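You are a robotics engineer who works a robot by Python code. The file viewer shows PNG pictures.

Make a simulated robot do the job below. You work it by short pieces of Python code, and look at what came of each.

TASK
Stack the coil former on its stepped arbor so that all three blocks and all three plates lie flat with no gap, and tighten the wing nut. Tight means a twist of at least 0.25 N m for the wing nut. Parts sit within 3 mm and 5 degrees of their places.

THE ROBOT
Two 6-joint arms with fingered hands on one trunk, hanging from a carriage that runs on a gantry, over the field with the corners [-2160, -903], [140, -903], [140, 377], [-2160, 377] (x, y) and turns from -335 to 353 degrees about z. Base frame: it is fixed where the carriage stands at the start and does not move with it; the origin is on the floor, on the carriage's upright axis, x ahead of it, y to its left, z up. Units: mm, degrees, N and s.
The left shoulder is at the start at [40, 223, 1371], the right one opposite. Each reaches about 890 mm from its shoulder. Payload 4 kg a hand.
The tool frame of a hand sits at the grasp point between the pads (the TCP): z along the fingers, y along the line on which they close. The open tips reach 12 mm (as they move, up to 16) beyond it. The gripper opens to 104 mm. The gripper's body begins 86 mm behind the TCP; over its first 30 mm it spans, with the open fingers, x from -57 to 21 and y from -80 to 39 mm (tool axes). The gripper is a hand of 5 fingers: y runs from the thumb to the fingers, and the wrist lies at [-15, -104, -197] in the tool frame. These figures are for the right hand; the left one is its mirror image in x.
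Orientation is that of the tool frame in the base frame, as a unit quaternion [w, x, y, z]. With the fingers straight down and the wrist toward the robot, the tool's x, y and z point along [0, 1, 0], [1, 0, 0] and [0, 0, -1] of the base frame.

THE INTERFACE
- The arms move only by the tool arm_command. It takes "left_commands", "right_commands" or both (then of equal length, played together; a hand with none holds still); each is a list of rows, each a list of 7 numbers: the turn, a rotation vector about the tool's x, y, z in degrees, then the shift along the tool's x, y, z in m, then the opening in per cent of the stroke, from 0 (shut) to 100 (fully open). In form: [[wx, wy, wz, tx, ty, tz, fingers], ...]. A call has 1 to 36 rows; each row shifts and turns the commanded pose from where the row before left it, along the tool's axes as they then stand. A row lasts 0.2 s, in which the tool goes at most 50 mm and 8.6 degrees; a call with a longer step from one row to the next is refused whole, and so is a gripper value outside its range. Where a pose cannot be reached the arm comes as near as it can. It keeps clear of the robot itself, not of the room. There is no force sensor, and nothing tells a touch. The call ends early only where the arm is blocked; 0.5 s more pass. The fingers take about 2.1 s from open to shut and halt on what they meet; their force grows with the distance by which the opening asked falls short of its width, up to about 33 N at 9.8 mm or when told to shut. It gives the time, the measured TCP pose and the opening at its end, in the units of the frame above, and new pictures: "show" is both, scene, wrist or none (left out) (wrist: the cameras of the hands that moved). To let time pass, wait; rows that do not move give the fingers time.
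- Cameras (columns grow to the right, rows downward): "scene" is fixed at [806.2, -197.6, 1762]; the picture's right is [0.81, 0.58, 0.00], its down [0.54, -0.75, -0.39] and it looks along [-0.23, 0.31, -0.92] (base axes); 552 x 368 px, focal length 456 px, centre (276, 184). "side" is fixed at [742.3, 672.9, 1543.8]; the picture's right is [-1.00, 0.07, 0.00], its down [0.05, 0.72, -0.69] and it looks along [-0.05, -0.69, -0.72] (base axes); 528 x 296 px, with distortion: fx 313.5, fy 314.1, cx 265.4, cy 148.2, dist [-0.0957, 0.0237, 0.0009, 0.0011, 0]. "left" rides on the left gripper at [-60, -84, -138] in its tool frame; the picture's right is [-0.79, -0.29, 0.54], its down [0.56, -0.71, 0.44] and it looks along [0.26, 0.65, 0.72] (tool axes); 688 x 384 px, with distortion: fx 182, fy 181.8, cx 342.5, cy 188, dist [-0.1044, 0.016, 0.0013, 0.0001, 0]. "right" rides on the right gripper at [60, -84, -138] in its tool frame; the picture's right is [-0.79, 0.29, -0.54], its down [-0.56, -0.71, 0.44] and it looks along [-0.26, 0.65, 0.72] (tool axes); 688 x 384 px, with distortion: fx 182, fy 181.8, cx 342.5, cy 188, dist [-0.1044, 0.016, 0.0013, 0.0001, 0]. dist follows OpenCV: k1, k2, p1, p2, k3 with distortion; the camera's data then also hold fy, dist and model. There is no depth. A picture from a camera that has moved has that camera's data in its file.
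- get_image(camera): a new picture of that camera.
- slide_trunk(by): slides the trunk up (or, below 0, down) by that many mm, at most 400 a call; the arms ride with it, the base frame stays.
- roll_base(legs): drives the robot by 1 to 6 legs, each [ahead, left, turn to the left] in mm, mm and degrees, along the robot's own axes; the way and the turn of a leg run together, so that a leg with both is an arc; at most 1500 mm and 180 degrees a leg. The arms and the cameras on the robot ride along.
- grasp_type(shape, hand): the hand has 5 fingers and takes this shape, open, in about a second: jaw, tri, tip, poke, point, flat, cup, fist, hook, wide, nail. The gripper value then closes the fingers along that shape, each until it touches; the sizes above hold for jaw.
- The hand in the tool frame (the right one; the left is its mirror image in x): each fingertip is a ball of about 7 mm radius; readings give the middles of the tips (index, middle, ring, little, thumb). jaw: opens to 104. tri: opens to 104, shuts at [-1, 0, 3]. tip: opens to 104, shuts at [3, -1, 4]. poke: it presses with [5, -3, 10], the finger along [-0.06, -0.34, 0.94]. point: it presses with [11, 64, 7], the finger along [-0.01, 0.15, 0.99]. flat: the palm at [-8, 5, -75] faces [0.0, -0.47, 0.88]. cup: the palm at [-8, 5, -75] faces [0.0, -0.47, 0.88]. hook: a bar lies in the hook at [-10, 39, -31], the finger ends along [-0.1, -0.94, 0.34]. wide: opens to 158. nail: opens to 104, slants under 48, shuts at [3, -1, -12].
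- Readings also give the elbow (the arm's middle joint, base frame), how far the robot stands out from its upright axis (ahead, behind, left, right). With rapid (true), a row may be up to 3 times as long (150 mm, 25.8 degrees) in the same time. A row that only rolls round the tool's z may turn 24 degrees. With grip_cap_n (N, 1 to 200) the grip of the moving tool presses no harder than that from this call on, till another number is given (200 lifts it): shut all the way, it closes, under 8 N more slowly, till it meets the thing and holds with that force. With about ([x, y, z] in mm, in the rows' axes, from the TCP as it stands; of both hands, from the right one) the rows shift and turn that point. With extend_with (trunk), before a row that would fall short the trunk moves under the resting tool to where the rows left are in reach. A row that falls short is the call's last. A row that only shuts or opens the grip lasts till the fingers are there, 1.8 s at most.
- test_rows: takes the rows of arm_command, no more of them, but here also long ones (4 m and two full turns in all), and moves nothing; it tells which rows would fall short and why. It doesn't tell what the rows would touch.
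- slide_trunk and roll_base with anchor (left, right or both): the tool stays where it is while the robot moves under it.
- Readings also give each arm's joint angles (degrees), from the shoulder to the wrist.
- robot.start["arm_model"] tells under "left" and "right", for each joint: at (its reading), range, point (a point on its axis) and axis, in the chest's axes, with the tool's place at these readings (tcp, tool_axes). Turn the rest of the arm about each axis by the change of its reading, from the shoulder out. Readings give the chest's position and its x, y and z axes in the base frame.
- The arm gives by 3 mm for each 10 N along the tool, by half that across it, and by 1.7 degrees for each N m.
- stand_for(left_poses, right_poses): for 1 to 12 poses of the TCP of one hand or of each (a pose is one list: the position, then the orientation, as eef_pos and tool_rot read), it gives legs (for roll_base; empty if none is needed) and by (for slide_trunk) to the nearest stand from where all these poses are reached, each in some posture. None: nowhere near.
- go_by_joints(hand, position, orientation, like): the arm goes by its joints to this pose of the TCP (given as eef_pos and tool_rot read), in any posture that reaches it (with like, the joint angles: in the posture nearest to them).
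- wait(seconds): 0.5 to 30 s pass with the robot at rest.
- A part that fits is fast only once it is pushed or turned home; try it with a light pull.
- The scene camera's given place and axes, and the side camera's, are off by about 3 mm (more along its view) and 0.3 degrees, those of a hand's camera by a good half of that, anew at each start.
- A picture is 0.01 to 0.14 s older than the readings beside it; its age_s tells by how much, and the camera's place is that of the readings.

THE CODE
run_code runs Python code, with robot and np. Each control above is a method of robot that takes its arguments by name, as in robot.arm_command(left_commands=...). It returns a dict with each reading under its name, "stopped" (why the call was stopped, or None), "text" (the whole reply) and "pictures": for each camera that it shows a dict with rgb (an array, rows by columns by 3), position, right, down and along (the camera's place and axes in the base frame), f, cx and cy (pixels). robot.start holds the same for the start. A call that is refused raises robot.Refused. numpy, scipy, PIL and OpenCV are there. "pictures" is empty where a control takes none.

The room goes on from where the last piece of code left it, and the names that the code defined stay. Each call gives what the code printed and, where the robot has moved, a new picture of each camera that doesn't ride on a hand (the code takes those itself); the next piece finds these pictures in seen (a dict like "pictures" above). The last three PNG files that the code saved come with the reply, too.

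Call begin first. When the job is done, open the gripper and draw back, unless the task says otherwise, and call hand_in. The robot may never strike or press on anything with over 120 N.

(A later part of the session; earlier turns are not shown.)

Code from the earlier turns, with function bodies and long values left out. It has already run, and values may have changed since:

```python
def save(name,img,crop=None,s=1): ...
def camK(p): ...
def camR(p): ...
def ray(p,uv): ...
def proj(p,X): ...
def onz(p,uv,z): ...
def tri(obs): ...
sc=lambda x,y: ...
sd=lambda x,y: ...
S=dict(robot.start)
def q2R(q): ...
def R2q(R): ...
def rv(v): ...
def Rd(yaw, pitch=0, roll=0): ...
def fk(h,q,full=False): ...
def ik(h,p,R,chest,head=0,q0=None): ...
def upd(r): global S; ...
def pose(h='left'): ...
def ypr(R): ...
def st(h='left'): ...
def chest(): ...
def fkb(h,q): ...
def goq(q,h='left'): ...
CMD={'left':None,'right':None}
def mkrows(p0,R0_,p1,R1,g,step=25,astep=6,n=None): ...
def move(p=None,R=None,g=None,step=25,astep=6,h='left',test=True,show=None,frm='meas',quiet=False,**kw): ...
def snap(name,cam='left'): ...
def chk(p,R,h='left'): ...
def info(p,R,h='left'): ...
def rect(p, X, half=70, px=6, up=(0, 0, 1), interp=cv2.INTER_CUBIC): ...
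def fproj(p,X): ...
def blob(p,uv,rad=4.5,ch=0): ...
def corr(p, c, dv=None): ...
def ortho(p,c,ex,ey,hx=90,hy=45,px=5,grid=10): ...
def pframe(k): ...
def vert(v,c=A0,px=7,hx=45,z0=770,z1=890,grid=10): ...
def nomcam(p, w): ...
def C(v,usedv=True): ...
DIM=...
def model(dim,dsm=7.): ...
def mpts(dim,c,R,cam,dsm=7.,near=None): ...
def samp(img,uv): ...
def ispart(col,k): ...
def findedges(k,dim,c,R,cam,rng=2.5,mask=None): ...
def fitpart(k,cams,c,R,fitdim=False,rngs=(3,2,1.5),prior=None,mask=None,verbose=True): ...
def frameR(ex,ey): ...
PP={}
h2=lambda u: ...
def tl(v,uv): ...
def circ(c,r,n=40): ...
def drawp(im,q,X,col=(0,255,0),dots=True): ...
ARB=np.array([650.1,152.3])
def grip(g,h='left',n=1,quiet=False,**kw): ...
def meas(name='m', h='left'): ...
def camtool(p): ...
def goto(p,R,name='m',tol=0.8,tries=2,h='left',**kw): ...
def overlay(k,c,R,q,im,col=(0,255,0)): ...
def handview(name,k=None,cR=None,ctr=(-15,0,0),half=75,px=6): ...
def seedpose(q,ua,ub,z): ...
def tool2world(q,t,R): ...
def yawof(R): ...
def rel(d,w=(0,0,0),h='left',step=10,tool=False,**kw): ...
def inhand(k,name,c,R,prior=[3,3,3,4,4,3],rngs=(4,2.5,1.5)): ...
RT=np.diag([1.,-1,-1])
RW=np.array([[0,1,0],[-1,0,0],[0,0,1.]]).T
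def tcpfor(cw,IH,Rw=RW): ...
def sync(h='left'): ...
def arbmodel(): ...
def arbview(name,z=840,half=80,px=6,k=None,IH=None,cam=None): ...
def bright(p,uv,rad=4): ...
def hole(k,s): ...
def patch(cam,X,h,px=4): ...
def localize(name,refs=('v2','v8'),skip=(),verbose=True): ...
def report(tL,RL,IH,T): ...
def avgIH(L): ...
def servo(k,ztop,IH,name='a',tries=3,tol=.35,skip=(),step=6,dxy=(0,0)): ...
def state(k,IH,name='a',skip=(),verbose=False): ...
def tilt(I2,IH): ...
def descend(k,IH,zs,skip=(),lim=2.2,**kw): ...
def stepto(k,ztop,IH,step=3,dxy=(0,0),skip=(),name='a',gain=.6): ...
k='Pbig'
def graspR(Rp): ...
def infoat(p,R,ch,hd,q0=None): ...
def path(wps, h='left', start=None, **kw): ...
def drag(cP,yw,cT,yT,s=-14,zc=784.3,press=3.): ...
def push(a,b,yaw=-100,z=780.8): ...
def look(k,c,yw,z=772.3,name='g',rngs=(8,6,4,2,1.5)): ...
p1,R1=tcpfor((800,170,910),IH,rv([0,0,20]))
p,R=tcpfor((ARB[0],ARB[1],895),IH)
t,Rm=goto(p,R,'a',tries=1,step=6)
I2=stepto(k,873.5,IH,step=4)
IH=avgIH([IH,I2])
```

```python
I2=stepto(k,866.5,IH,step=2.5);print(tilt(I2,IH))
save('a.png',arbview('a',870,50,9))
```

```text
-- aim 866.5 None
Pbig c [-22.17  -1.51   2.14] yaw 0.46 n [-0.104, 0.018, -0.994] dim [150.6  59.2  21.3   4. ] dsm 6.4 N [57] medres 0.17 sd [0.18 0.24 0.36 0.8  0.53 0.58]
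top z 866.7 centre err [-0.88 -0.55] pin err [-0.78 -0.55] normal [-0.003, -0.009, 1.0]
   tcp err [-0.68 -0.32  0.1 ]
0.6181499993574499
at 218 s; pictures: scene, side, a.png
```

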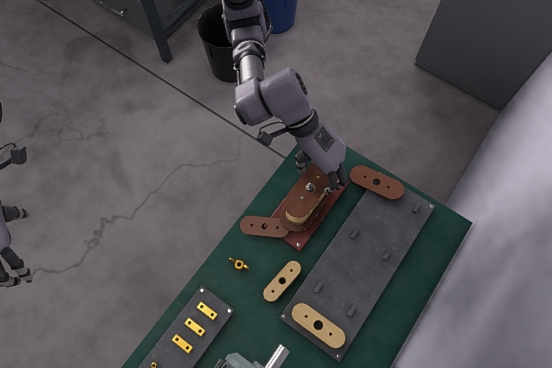

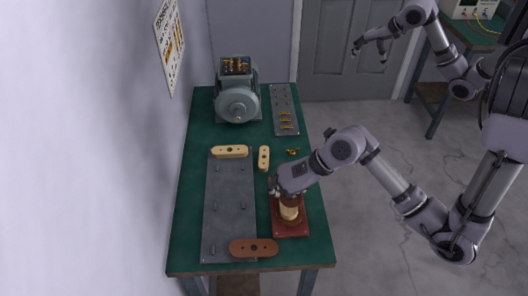

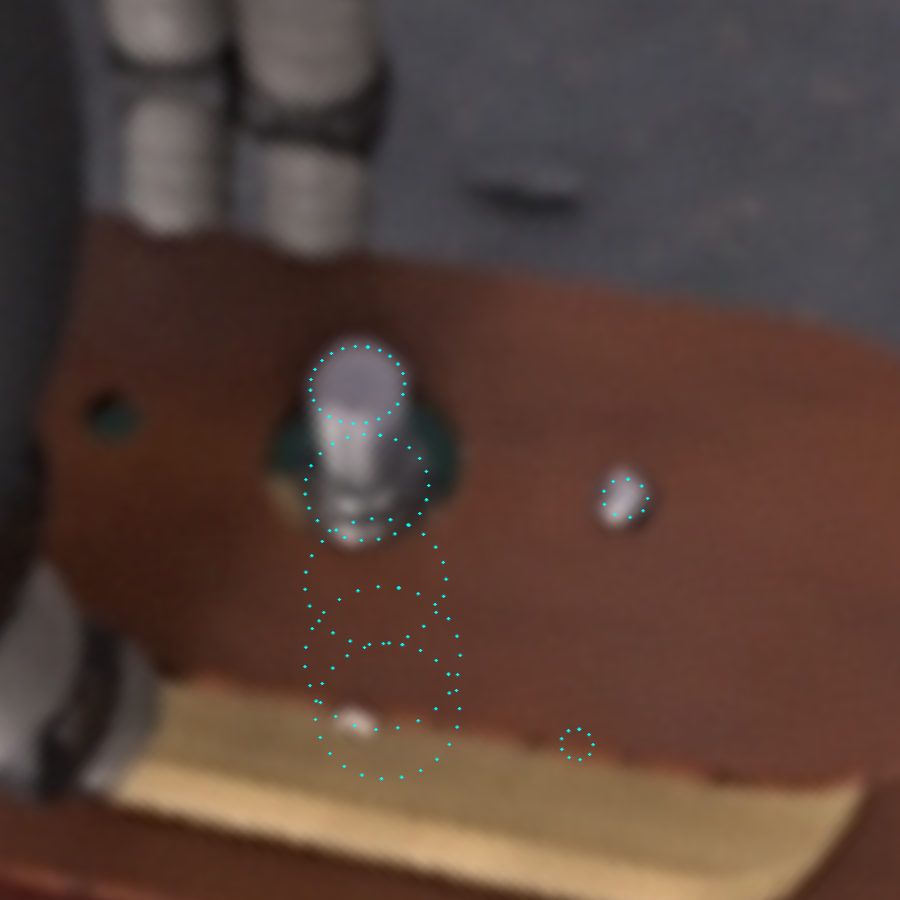

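```python
ok=descend(k,IH,[855,843,833,821.5],lim=3.5,gain=.4)
save('a.png',arbview('a',840,70,7))
```

```text
-- aim 855 None
Pbig c [-22.17  -1.67   1.49] yaw 0.37 n [-0.104, 0.029, -0.994] dim [150.6  59.2  21.3   4. ] dsm 6.9 N [52] medres 0.11 sd [0.15 0.3  0.41 0.38 0.42 0.41]
top z 855.9 centre err [-1.43 -0.51] pin err [-1.27 -0.51] normal [0.008, -0.008, 1.0]
   tcp err [-1.02 -0.34  0.13]
-- aim 843 None
Pbig c [-22.18  -1.54   1.74] yaw 0.32 n [-0.108, 0.007, -0.994] dim [150.6  59.2  21.3   4. ] dsm 6.4 N [58] medres 0.13 sd [0.19 0.29 0.55 0.43 0.53 0.36]
top z 844.0 centre err [ 0.04 -0.76] pin err [ 0.22 -0.76] normal [-0.015, -0.012, 1.0]
   tcp err [ 0.23 -0.57  0.49]
-- aim 833 None
Pbig c [-22.14  -1.98   1.97] yaw -0.36 n [-0.103, -0.016, -0.995] dim [150.6  59.2  21.3   4. ] dsm 6.8 N [45] medres 0.13 sd [0.15 0.42 0.68 0.54 0.51 0.53]
top z 832.4 centre err [-0.25  0.49] pin err [0.28 0.5 ] normal [-0.037, -0.007, 0.999]
   tcp err [ 0.29  0.69 -0.83]
-- aim 821.5 None
Pbig c [-22.02  -2.29   1.53] yaw 0.94 n [-0.093, -0.015, -0.996] dim [150.6  59.2  21.3   4. ] dsm 5.3 N [47] medres 0.08 sd [0.17 0.24 0.38 0.48 0.45 0.35]
top z 822.4 centre err [-1.52  0.03] pin err [-1.67  0.03] normal [-0.037, 0.003, 0.999]
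   tcp err [-0.66  0.11  0.22]
at 225 s; pictures: scene, side, a.png
```

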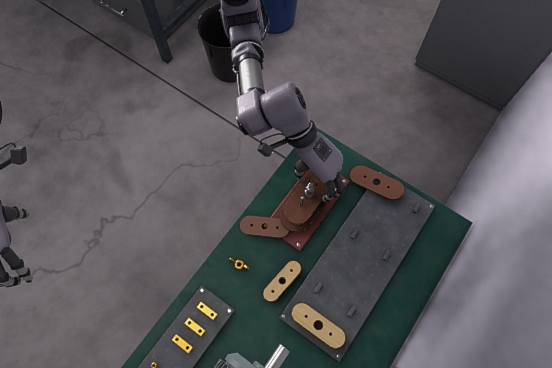

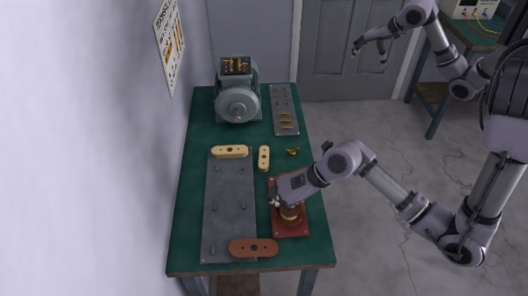

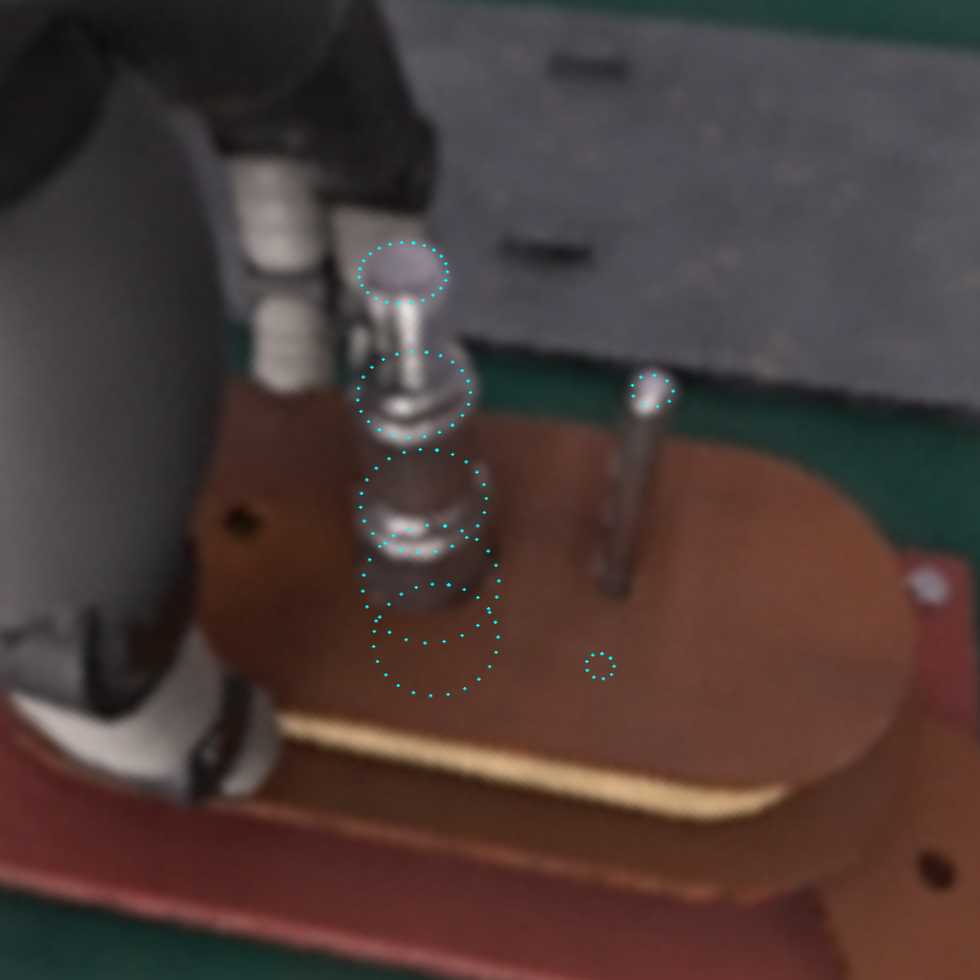

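```python
I2=stepto(k,815,IH,step=2,gain=.6,dxy=(0.3,0));print(tilt(I2,IH))
save('a.png',arbview('a',830,70,7))
```

```text
-- aim 815 None
Pbig c [-22.23  -2.04   0.43] yaw 0.33 n [-0.118, 0.038, -0.992] dim [150.6  59.2  21.3   4. ] dsm 5.8 N [40] medres 0.10 sd [0.19 0.38 0.59 0.5  0.58 0.48]
top z 818.3 centre err [-0.51 -0.8 ] pin err [-0.32 -0.79] normal [0.008, -0.02, 1.0]
   tcp err [ 0.02 -0.71  1.47]
1.5184809317942312
at 227 s; pictures: scene, side, a.png
```

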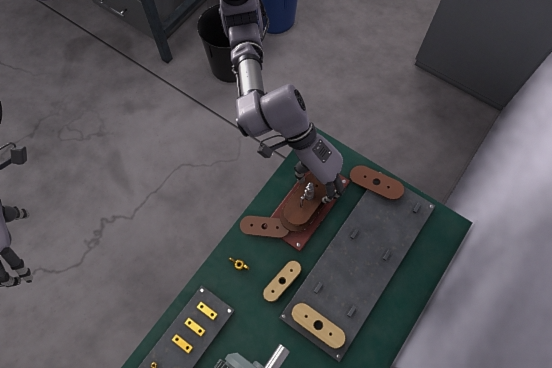

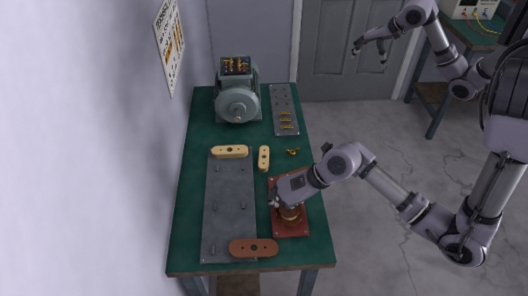

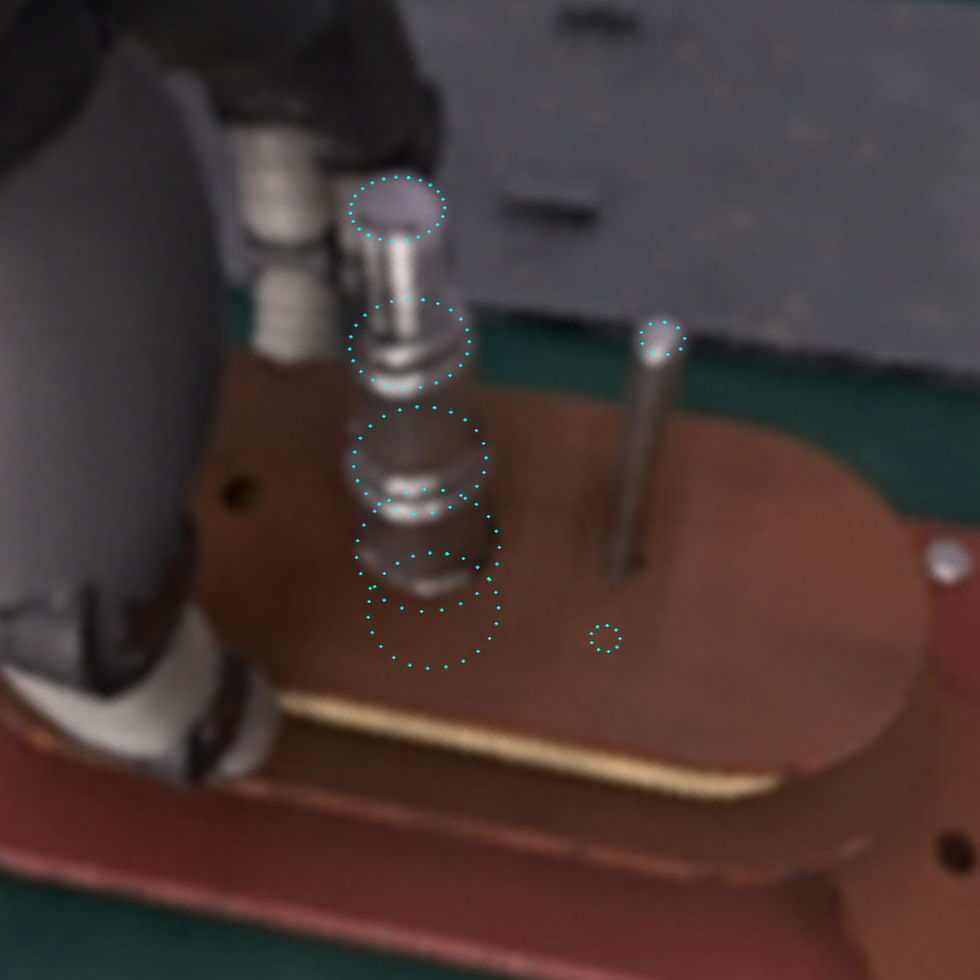

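```python
rel((0.3,0.7,-1.5),step=1);I2=state(k,IH)
grip(70)
sync();rel((0,0,95),step=20)
move((700,170,905),Rd(0),frm='cmd');meas('c1');localize('c1')
c,R,_,_=fitpart(k,[C('c1')],(ARB[0],ARB[1],815),RW,prior=[1,1,3,3,3,3])
move((800,90,910),Rd(-90),frm='cmd')
move((790,70,850),Rd(-100,-35),frm='cmd');meas('c2')
c,R,_,_=fitpart(k,[C('c1'),C('c2')],(ARB[0],ARB[1],815),RW,prior=[1,1,3,3,3,3])
save('a.png',arbview('c2',820,85,6))
```

```text
t 228.2 left [651.9 173.2 816.2] yaw,zx,zy [ 0.65  1.73 -5.58] open 52.6 q [-15.3, 5.2, 0.0, 119.2, -20.2, -73.9, 50.3] stop None
Pbig c [-22.5   -1.93   1.01] yaw -0.56 n [-0.128, 0.04, -0.991] dim [150.6  59.2  21.3   4. ] dsm 6.1 N [42] medres 0.11 sd [0.31 0.41 0.58 0.58 0.7  0.62]
top z 817.7 centre err [ 0.24 -0.8 ] pin err [ 0.83 -0.78] normal [0.01, -0.03, 0.999]
70 open 72.4 [[-8.2, 42.1, 4.0], [10.8, 42.9, 3.8], [26.1, -6.4, -56.0], [41.8, -10.0, -62.1], [0.4, -45.7, 2.7]] [653.6, 175.1, 813.4] None
t 232.2 left [653.  177.5 908.9] yaw,zx,zy [ 0.73  1.73 -5.58] open 72.5 q [-9.2, 8.1, 0.0, 132.6, -16.9, -92.7, 45.3] stop None
t 233.1 left [699.2 171.4 906. ] yaw,zx,zy [-0.    0.08  0.24] open 72.5 q [-0.7, 12.6, 0.0, 123.5, -14.2, -96.5, 42.9] stop None
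loc [-0.01 -0.03 -0.03  0.1   0.14  0.18] ['scr1', 'scr3', 'Psm_a', 'Psm_b', 'Bsm_a', 'Bsm_b', 'Bsm_c', 'Bmid_c'] rms 0.07
Pbig c [650.69 150.46 817.51] yaw 90.99 n [0.004, -0.219, 0.976] dim [150.6  59.2  21.3   4. ] dsm 5.6 N [25] medres 0.14 sd [0.18 0.27 0.91 2.98 1.17 0.35]
t 237.1 left [796.3  89.9 908.9] yaw,zx,zy [-89.89  -0.11  -0.  ] open 72.5 q [23.2, 33.6, 0.0, 91.6, 59.0, -86.6, -39.4] stop None
t 239.0 left [789.5  70.4 848.8] yaw,zx,zy [-99.86  -5.65 -34.35] open 72.7 q [20.4, 37.8, 0.0, 65.6, 105.9, -71.1, -82.8] stop None
Pbig c [650.87 151.76 816.42] yaw 88.76 n [-0.008, -0.003, 1.0] dim [150.6  59.2  21.3   4. ] dsm 6.5 N [19, 40] medres 0.18 sd [0.14 0.11 0.16 0.28 0.12 0.2 ]
at 239 s; pictures: scene, side, a.png
```

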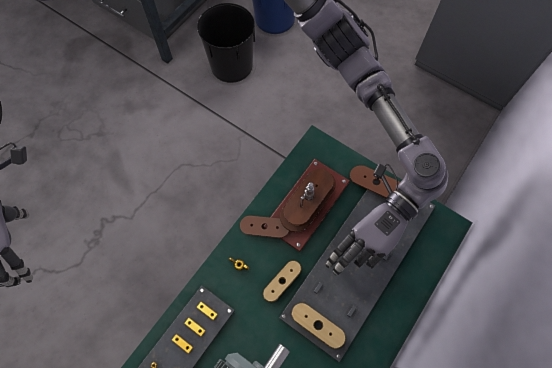

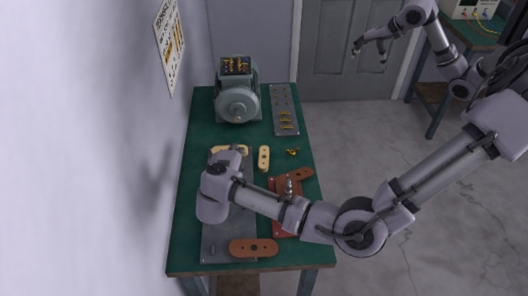

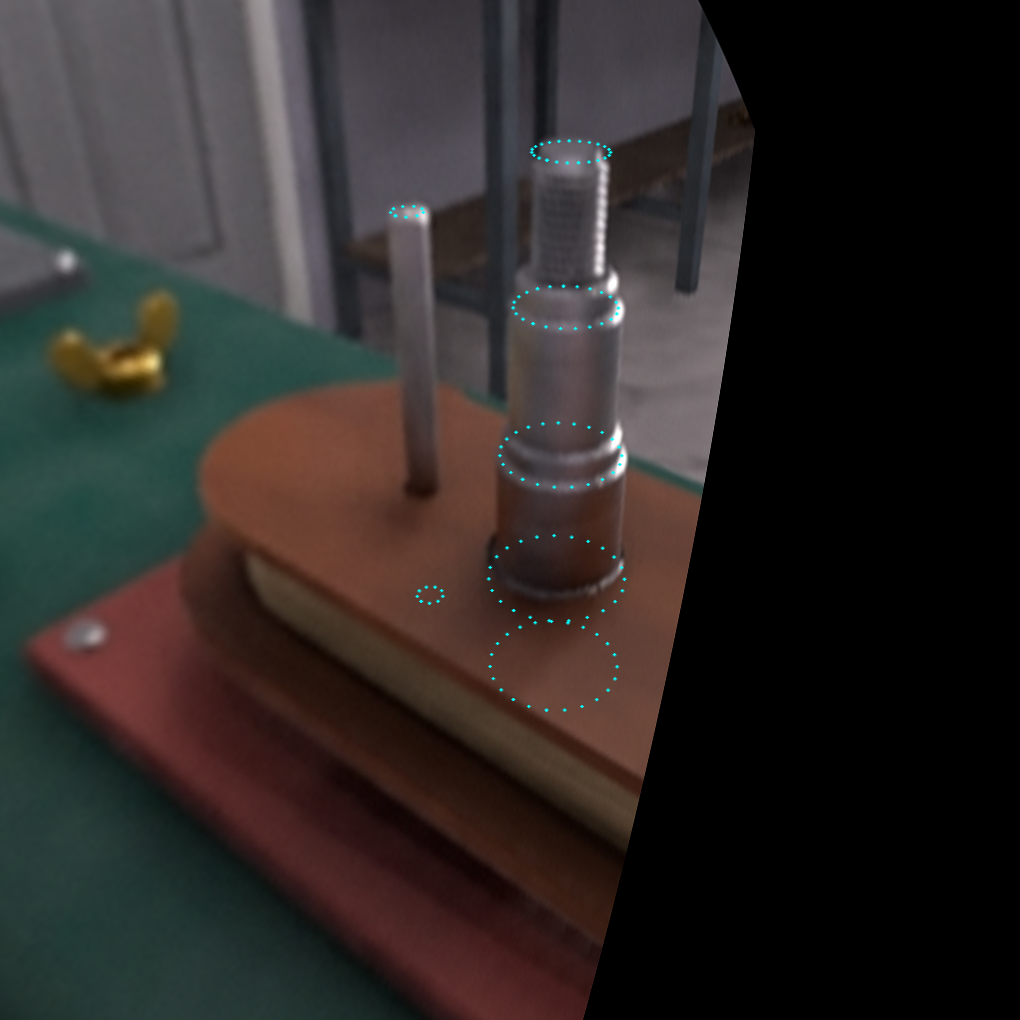

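```python
A0=np.array([ARB[0],ARB[1],0]);localize('c2',refs=('v4','v6'))
save('a.png',np.hstack([vert('v5',A0,px=8,hx=35,z0=780,z1=890),vert('c2',A0,px=8,hx=35,z0=780,z1=890)]))
# planes of the plate's edge and the block's side
save('b.png',np.vstack([ortho(C('c2'),(ARB[0]+dx,140,805),(0,1,0),(0,0,1),60,20,10) for dx in (29.6,24.5)]))
```

```text
loc [-0.01  0.01 -0.02  0.39 -0.35  0.18] ['scr3', 'Bsm_a', 'Bsm_b', 'Bsm_c', 'Bmid_c', 't1'] rms 0.29
at 239 s; pictures: a.png, b.png
```

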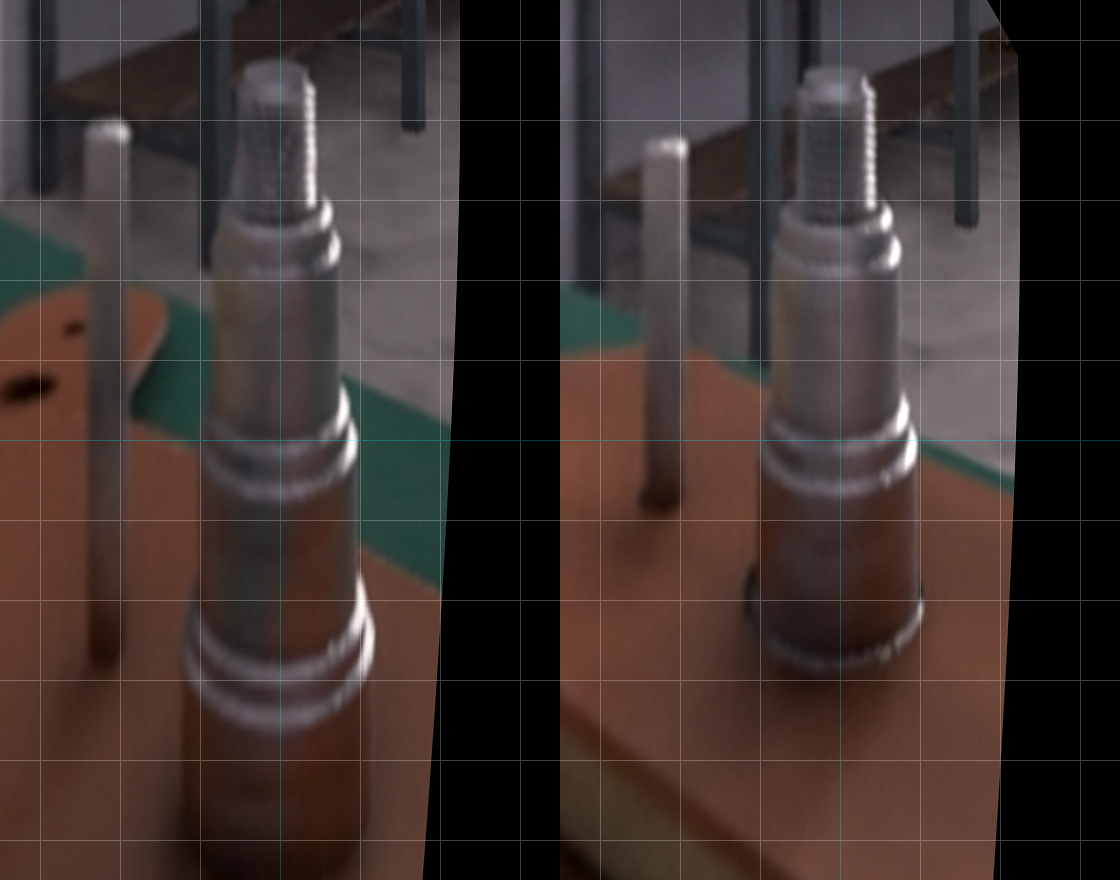

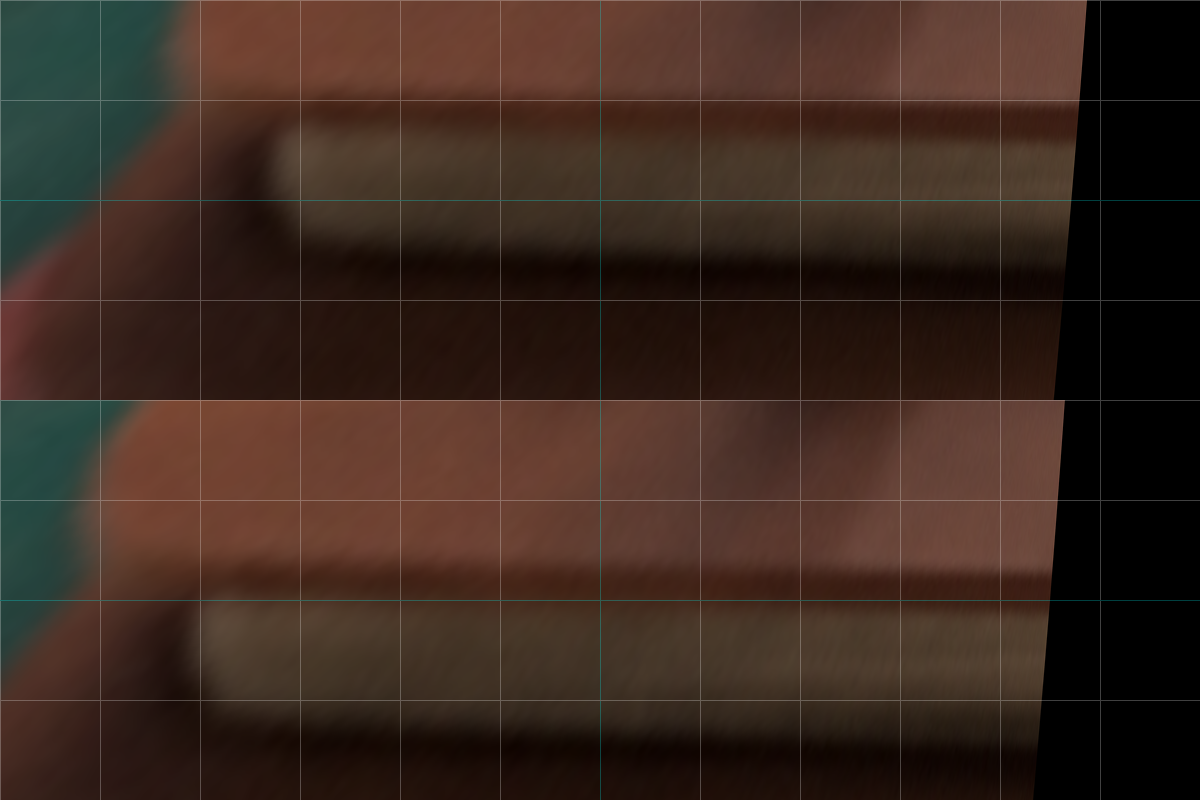

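```python
print(tri([(C('v2'),h2((1092,92))),(C('v4'),h2((691,205))),(C('v6'),h2((649,152))),(C('v1'),h2((755,243)))]))
k='Bmid';c,Rp=PP[k];c=c.copy();c[2]=788.3;Rg=Rd(-90);pg=c+Rg@np.array([13,0,5.]);info(pg,Rg);info(pg+[0,0,100],Rg)
sync();move((800,40,900),Rd(-90),frm='cmd',g=64)
c2,R2,im=look(k,c,0,788.4,'h',(4,2,1.5));save('a.png',im)
```

```text
(array([ 788.4 , -143.23,  852.44]), [array([ 0.4, -1.4]), array([-0.2, -0.6]), array([0.4, 0.6]), array([0.1, 0.5])])
q [ 57.85  11.1    0.    17.81  41.63 -58.04 -70.32] 4.5 15.8 elbow [ 576.04  157.69 1119.99] wrist [841.96  44.15 981.73] cam [772.78  21.43 921.3 ]
q [ 48.79  12.53   0.    52.68  37.67 -79.14 -52.62] 0.0 35.5 elbow [ 561.16  184.33 1075.52] wrist [ 847.85   41.86 1080.55] cam [ 772.78   21.43 1021.3 ]
t 241.9 left [800.3  41.6 900.5] yaw,zx,zy [-89.77  -0.11  -0.23] open 65.2 q [29.1, 25.0, 0.0, 85.3, 50.4, -87.7, -41.8] stop None
Bmid c [820.26 -63.61 788.54] yaw 0.01 n [0.001, 0.042, 0.999] dim [122.5  41.   18.9  20. ] dsm 6.2 N [137] medres 0.10 sd [0.16 0.28 0.38 0.7  0.25 0.24]
at 242 s; pictures: scene, side, a.png
```

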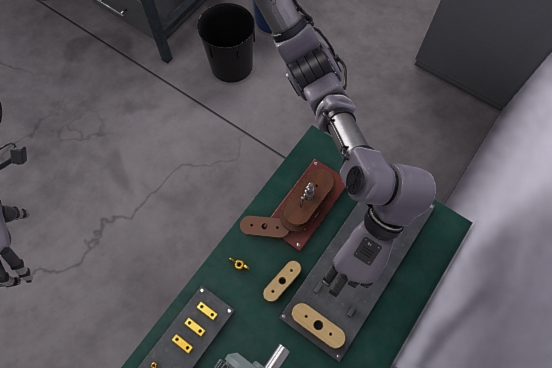

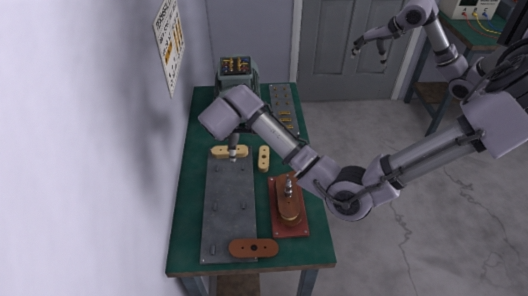

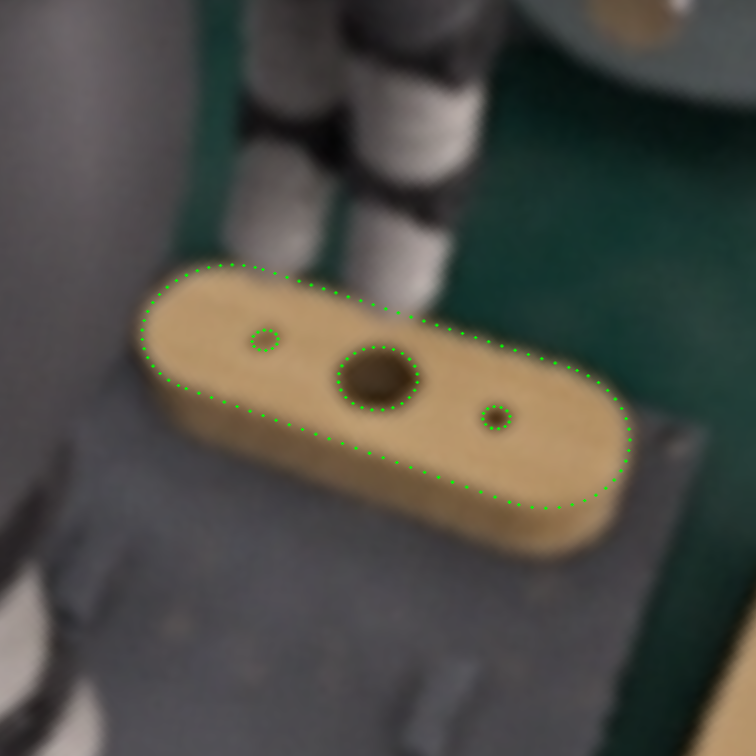

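```python
def trunk(z):
    dz=z-S['chest position'][2]
    if abs(dz)>8: upd(robot.slide_trunk(by=float(dz),anchor='left'));print('chest',S['chest position'],S['stopped'])
    sync()
trunk(1228);info(pg,Rg)
move(pg+[0,0,70],Rg,frm='cmd')
t,Rm=goto(pg+[0,0,28],Rg,'h',tries=1)
c2,R2,im=look(k,c,0,788.3,'h',(4,2,1.5));print('in tool',Rm.T@(c2-t))
save('a.png',handview('h',k,(Rm.T@(c2-t),Rm.T@R2),(-15,0,25),85,5)[0])
```

```text
chest [130.0, 193.8, 1228.9] None
q [ 50.59  11.71   0.    39.69  38.66 -70.12 -59.56] 0.0 34.7 elbow [ 563.06  176.44 1038.44] wrist [847.85  41.87 980.54] cam [772.78  21.43 921.3 ]
t 245.8 left [834.8 -63.9 853.3] yaw,zx,zy [-90.    -0.11   0.46] open 65.2 q [49.9, 12.6, 0.0, 53.2, 37.1, -80.9, -51.7] stop None
goto [832.78 -62.57 811.3 ] err [-0.57  0.64 -0.64] [-0.29 -0.    0.02] q [49.1, 12.0, 0.0, 47.2, 37.6, -75.1, -55.5] None
Bmid c [820.81 -63.63 789.23] yaw -0.12 n [-0.002, 0.02, 1.0] dim [122.5  41.   18.9  20. ] dsm 6.0 N [115] medres 0.16 sd [0.09 0.16 0.23 0.48 0.27 0.16]
in tool [-12.54   0.54  22.7 ]
at 249 s; pictures: scene, side, a.png
```

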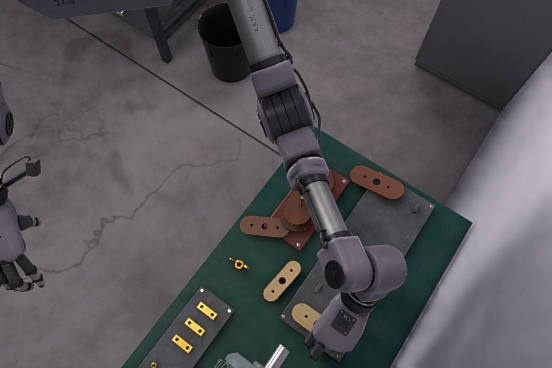

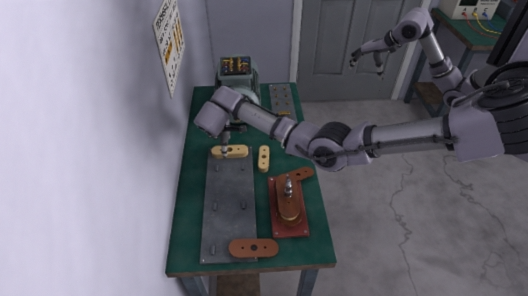

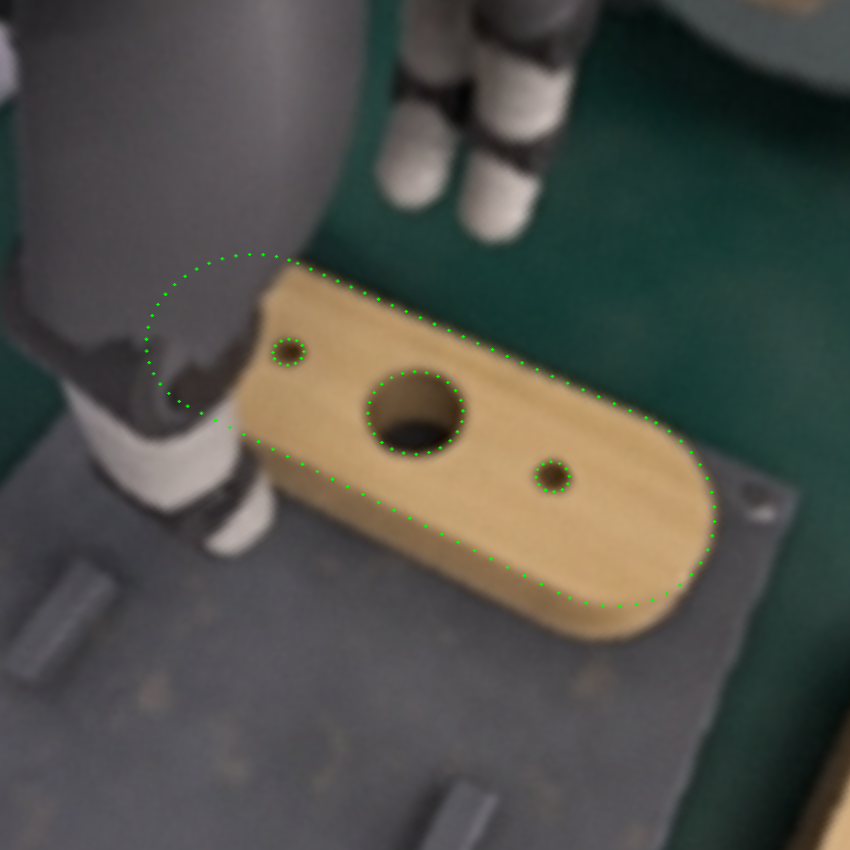

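```python
rel((0,0.8,27.7),tool=True)
grip(29,grip_cap_n=18)
t,Rm=meas('g');IH0=inhand(k,'g',(-12.5,0,-5),RT)
CMD['left']=(t,Rm);rel((0,0,25))
t,Rm=meas('g2');IH=inhand(k,'g2',*IH0);print(S['left_opening'],S['left_fingertips'])
assert abs(IH[0][2]+5)<3
CMD['left']=(t,Rm);rel((-15,30,60),step=20)
move((800,40,925),Rd(-70),frm='cmd');trunk(1285)
t,Rm=meas('g3');IH1=inhand(k,'g3',*IH);IH=avgIH([IH0,IH,IH1])
p,R=tcpfor((ARB[0],ARB[1],930),IH);info(p,R);move(p,R,frm='cmd',step=20)
p,R=tcpfor((ARB[0],ARB[1],910),IH);t,Rm=goto(p,R,'a',tries=1,step=8)
SK=('Bmid',)
I2=state(k,IH,skip=SK,verbose=True)
save('a.png',arbview('a',860,80,6))
```

```text
t 249.5 left [832.4 -63.9 783.9] yaw,zx,zy [-90.     0.     0.23] open 65.2 q [50.8, 11.5, 0.0, 39.2, 38.3, -69.9, -59.6] stop None
29 open 34.6 [[-7.6, 25.4, 3.3], [9.2, 25.0, 3.5], [26.4, -7.1, -62.6], [42.0, -10.7, -67.0], [-0.2, -25.3, 3.0]] [832.1, -63.7, 783.5] None
Bmid c [-11.66   1.42  -4.6 ] yaw 1.05 n [0.02, -0.024, -1.0] dim [122.5  41.   18.9  20. ] dsm 6.4 N [94] medres 0.18 sd [0.09 0.25 0.37 0.48 0.5  0.33]
t 252.5 left [831.9 -65.2 807.8] yaw,zx,zy [-90.     0.     0.23] open 34.4 q [49.4, 11.7, 0.0, 46.1, 37.4, -74.3, -56.0] stop None
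Bmid c [-12.06   0.57  -5.19] yaw 0.15 n [-0.012, -0.016, -1.0] dim [122.5  41.   18.9  20. ] dsm 6.1 N [96] medres 0.16 sd [0.09 0.24 0.36 0.48 0.44 0.29]
34.5 [[-7.6, 25.4, 3.3], [9.2, 25.0, 3.5], [27.2, -5.3, -66.2], [43.2, -6.4, -70.1], [-0.2, -25.3, 3.0]]
t 254.4 left [817.5 -33.9 867.9] yaw,zx,zy [-90.     0.     0.23] open 34.8 q [41.8, 15.5, 0.0, 69.9, 40.0, -87.4, -46.0] stop None
t 255.6 left [797.9  42.2 922.6] yaw,zx,zy [-70.19   0.23   0.04] open 34.6 q [28.5, 24.9, 0.0, 98.8, 39.5, -91.1, -16.9] stop None
chest [130.3, 192.5, 1282.9] None
Bmid c [-11.52   0.66  -5.11] yaw 1.08 n [0.016, -0.024, -1.0] dim [122.5  41.   18.9  20. ] dsm 6.2 N [93] medres 0.16 sd [0.1  0.25 0.36 0.7  0.43 0.28]
q [  -1.48    1.14    0.    129.2   -24.38 -100.45   35.31] 0.0 14.5 elbow [335.79 312.28 938.23] wrist [ 548.64  176.12 1124.73] cam [ 568.74  101.89 1064.43]
t 261.0 left [649.9 164.8 925.3] yaw,zx,zy [ 0.81 -1.46  0.15] open 34.5 q [-1.4, 1.4, 0.0, 129.3, -24.0, -100.7, 35.6] stop None
goto [648.96 164.07 905.15] err [-0.59 -0.73 -0.85] [-0.08  0.43  0.15] q [-3.6, 1.0, 0.0, 127.1, -24.5, -96.4, 36.9] None
loc [ 0.01  0.01  0.02 -0.05 -0.12  0.51] ['scr1', 'scr3', 'Psm_a', 'Psm_b', 'Bsm_a', 'Bsm_b', 'Bsm_c'] rms 0.11
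Bmid c [-11.68   1.14  -4.55] yaw 0.11 n [-0.007, -0.01, -1.0] dim [122.5  41.   18.9  20. ] dsm 6.4 N [91] medres 0.18 sd [0.11 0.28 0.41 0.57 0.56 0.39]
top z 910.9 centre err [0.63 1.05] pin err [0.89 1.05] normal [0.005, -0.017, 1.0]
at 264 s; pictures: scene, side, a.png
```

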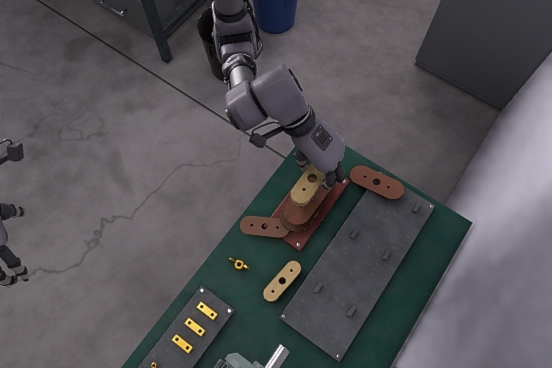

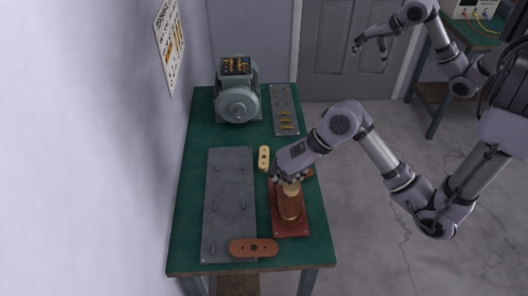

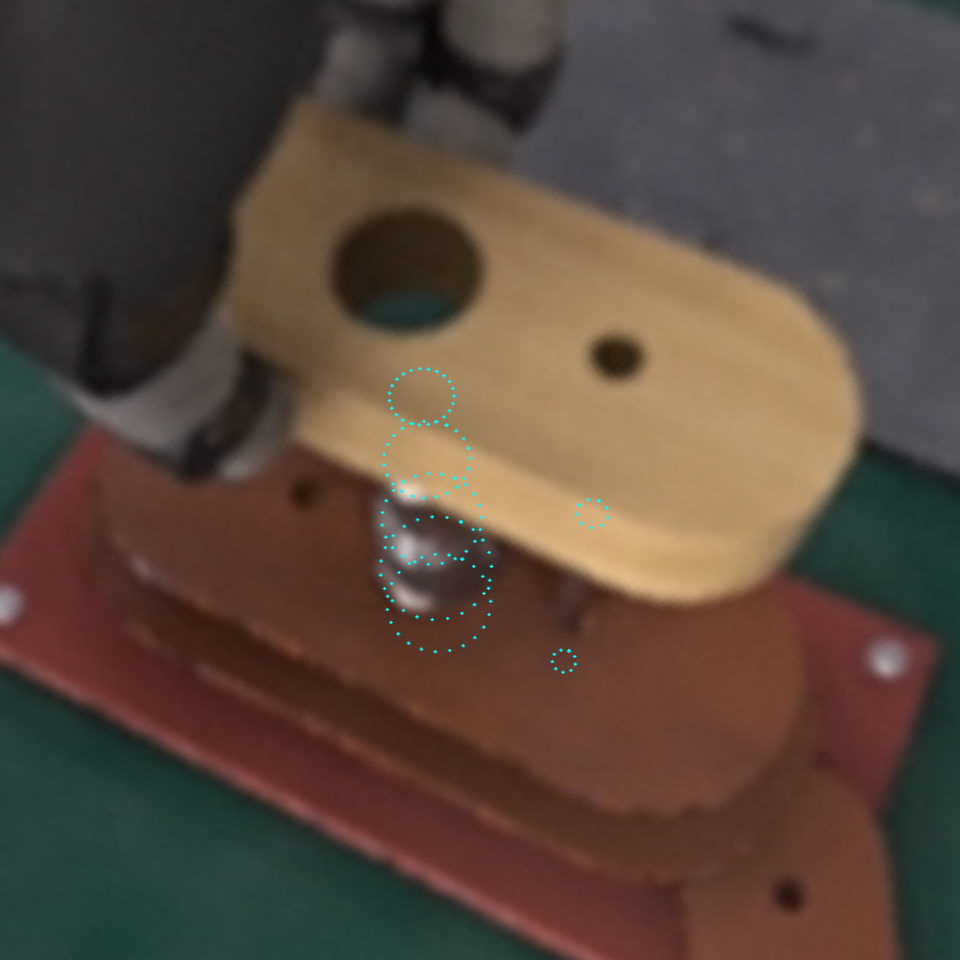

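```python
IH=(np.array([-11.75,0.7,-5.0]),rv([0,0,0.5])@rv([-.4,0,0])@RT);print(IH[1][:,2])
def pinerr(I,T):
    tL,RL=CMD['left'];cw=tL+RL@I[0];Rw=RL@I[1];return (cw-T*Rw[:,2]-30*Rw[:,0])[:2]-ARB+[0,30]
I2=stepto(k,893,IH,step=4,skip=SK,gain=.5)
for i in range(4):
    e=(pinerr(IH,20)+pinerr(I2,20))/2;print('e',e)
    if np.abs(e).max()<.55 and i>0: break
    I2=stepto(k,890,IH,step=3,skip=SK,gain=.5)
I2=stepto(k,882,IH,step=2.5,skip=SK,gain=.3);print(tilt(I2,IH))
save('a.png',arbview('a',870,60,7))
```

```text
[ 0.   -0.01 -1.  ]
-- aim 893 None
Bmid c [-11.58   1.73  -3.72] yaw 1.32 n [0.023, -0.01, -1.0] dim [122.5  41.   18.9  20. ] dsm 6.4 N [88] medres 0.19 sd [0.11 0.25 0.31 0.59 0.52 0.37]
top z 892.4 centre err [-0.45  0.84] pin err [-0.77  0.85] normal [0.001, 0.02, 1.0]
   tcp err [-1.49  1.06  0.7 ]
e [-1.1   0.98]
-- aim 890 None
Bmid c [-11.65   0.59  -5.31] yaw -0.47 n [-0.017, -0.007, -1.0] dim [122.5  41.   18.9  20. ] dsm 6.4 N [88] medres 0.17 sd [0.14 0.32 0.5  0.44 0.69 0.49]
top z 890.6 centre err [-0.84  0.58] pin err [-0.27  0.59] normal [0.004, -0.02, 1.0]
   tcp err [-0.7   0.09  0.34]
e [-0.47  0.37]
-- aim 882 None
Bmid c [-11.58   1.77  -3.67] yaw 1.28 n [0.025, -0.005, -1.0] dim [122.5  41.   18.9  20. ] dsm 6.5 N [90] medres 0.19 sd [0.11 0.23 0.31 0.53 0.52 0.37]
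top z 880.6 centre err [1.11 0.31] pin err [0.79 0.32] normal [0.007, 0.022, 1.0]
   tcp err [ 0.14  0.58 -0.06]
1.4482255414935512
at 270 s; pictures: scene, side, a.png
```

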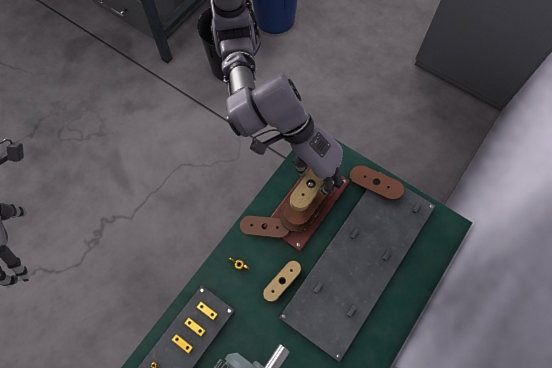

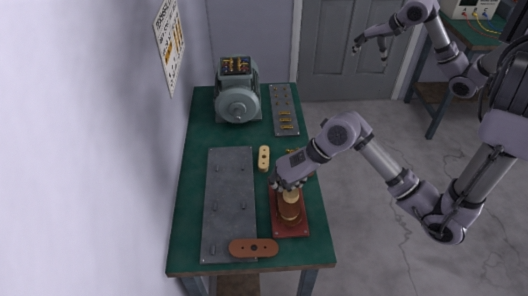

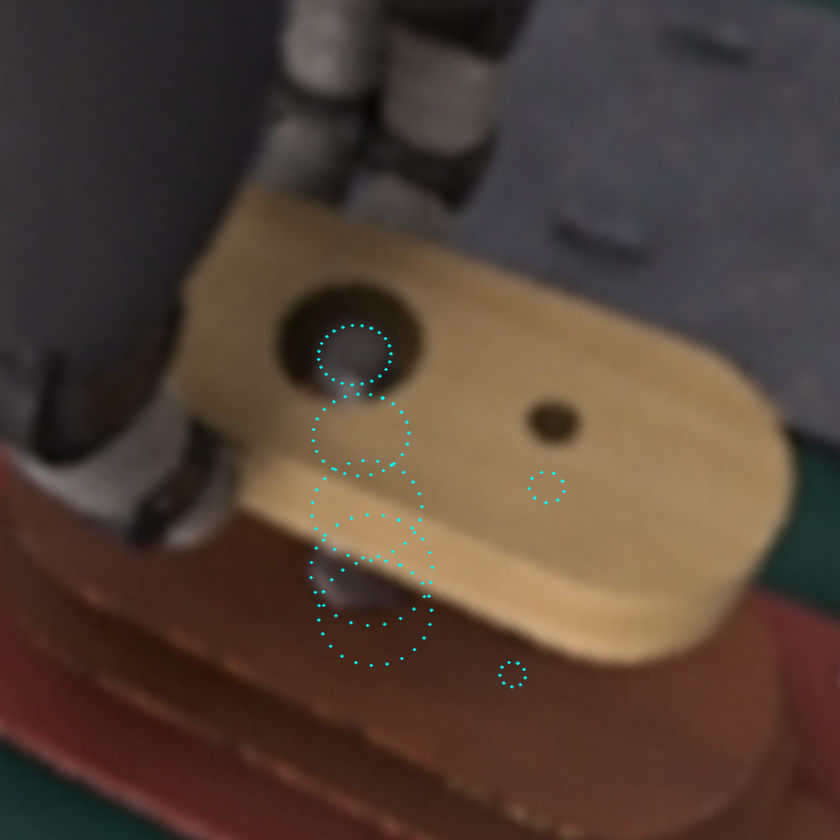

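```python
ok=descend(k,IH,[874,862,857,850,842,835.5],lim=3.5,gain=.4,skip=SK)
save('a.png',arbview('a',840,70,7))
```

```text
-- aim 874 None
Bmid c [-11.71   1.26  -4.46] yaw -0.66 n [0.008, -0.02, -1.0] dim [122.5  41.   18.9  20. ] dsm 6.5 N [90] medres 0.17 sd [0.1  0.27 0.39 0.52 0.65 0.44]
top z 874.9 centre err [-0.17 -0.39] pin err [ 0.53 -0.38] normal [-0.009, 0.003, 1.0]
   tcp err [-0.96 -0.36  1.54]
-- aim 862 None
Bmid c [-11.83   1.4   -4.07] yaw 0.44 n [0.013, -0.02, -1.0] dim [122.5  41.   18.9  20. ] dsm 6.9 N [81] medres 0.16 sd [0.11 0.21 0.3  0.72 0.48 0.31]
top z 860.1 centre err [1.29 0.28] pin err [1.16 0.28] normal [-0.013, 0.016, 1.0]
   tcp err [ 0.4   0.66 -1.05]
-- aim 857 None
Bmid c [-11.81   1.19  -4.1 ] yaw 0.45 n [0.016, -0.03, -0.999] dim [122.5  41.   18.9  20. ] dsm 6.7 N [77] medres 0.17 sd [0.1  0.23 0.37 0.52 0.56 0.37]
top z 855.8 centre err [1.02 0.12] pin err [0.89 0.13] normal [-0.022, 0.017, 1.0]
   tcp err [ 0.16  0.52 -0.35]
-- aim 850 None
Bmid c [-11.75   1.56  -3.82] yaw 0.18 n [0.021, -0.029, -0.999] dim [122.5  41.   18.9  20. ] dsm 6.7 N [74] medres 0.16 sd [0.1  0.21 0.31 0.47 0.49 0.32]
top z 848.5 centre err [ 1.32 -0.71] pin err [ 1.6 -0.7] normal [-0.023, 0.024, 0.999]
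   tcp err [-0.03 -0.25 -0.37]
-- aim 842 None
Bmid c [-11.41   1.8   -3.76] yaw 0.70 n [0.024, -0.012, -1.0] dim [122.5  41.   18.9  20. ] dsm 7.0 N [75] medres 0.16 sd [0.11 0.25 0.44 0.54 0.56 0.33]
top z 842.6 centre err [ 0.96 -0.61] pin err [ 0.98 -0.6 ] normal [-0.008, 0.026, 1.0]
   tcp err [-0.32 -0.45  1.84]
-- aim 835.5 None
Bmid c [-11.43   1.94  -3.94] yaw 0.27 n [0.022, -0.02, -1.0] dim [122.5  41.   18.9  20. ] dsm 7.0 N [66] medres 0.17 sd [0.1  0.24 0.36 0.81 0.5  0.34]
top z 834.3 centre err [ 1.33 -0.19] pin err [ 1.45 -0.19] normal [-0.015, 0.019, 1.0]
   tcp err [-0.19 -0.13 -0.14]
at 279 s; pictures: scene, side, a.png
```

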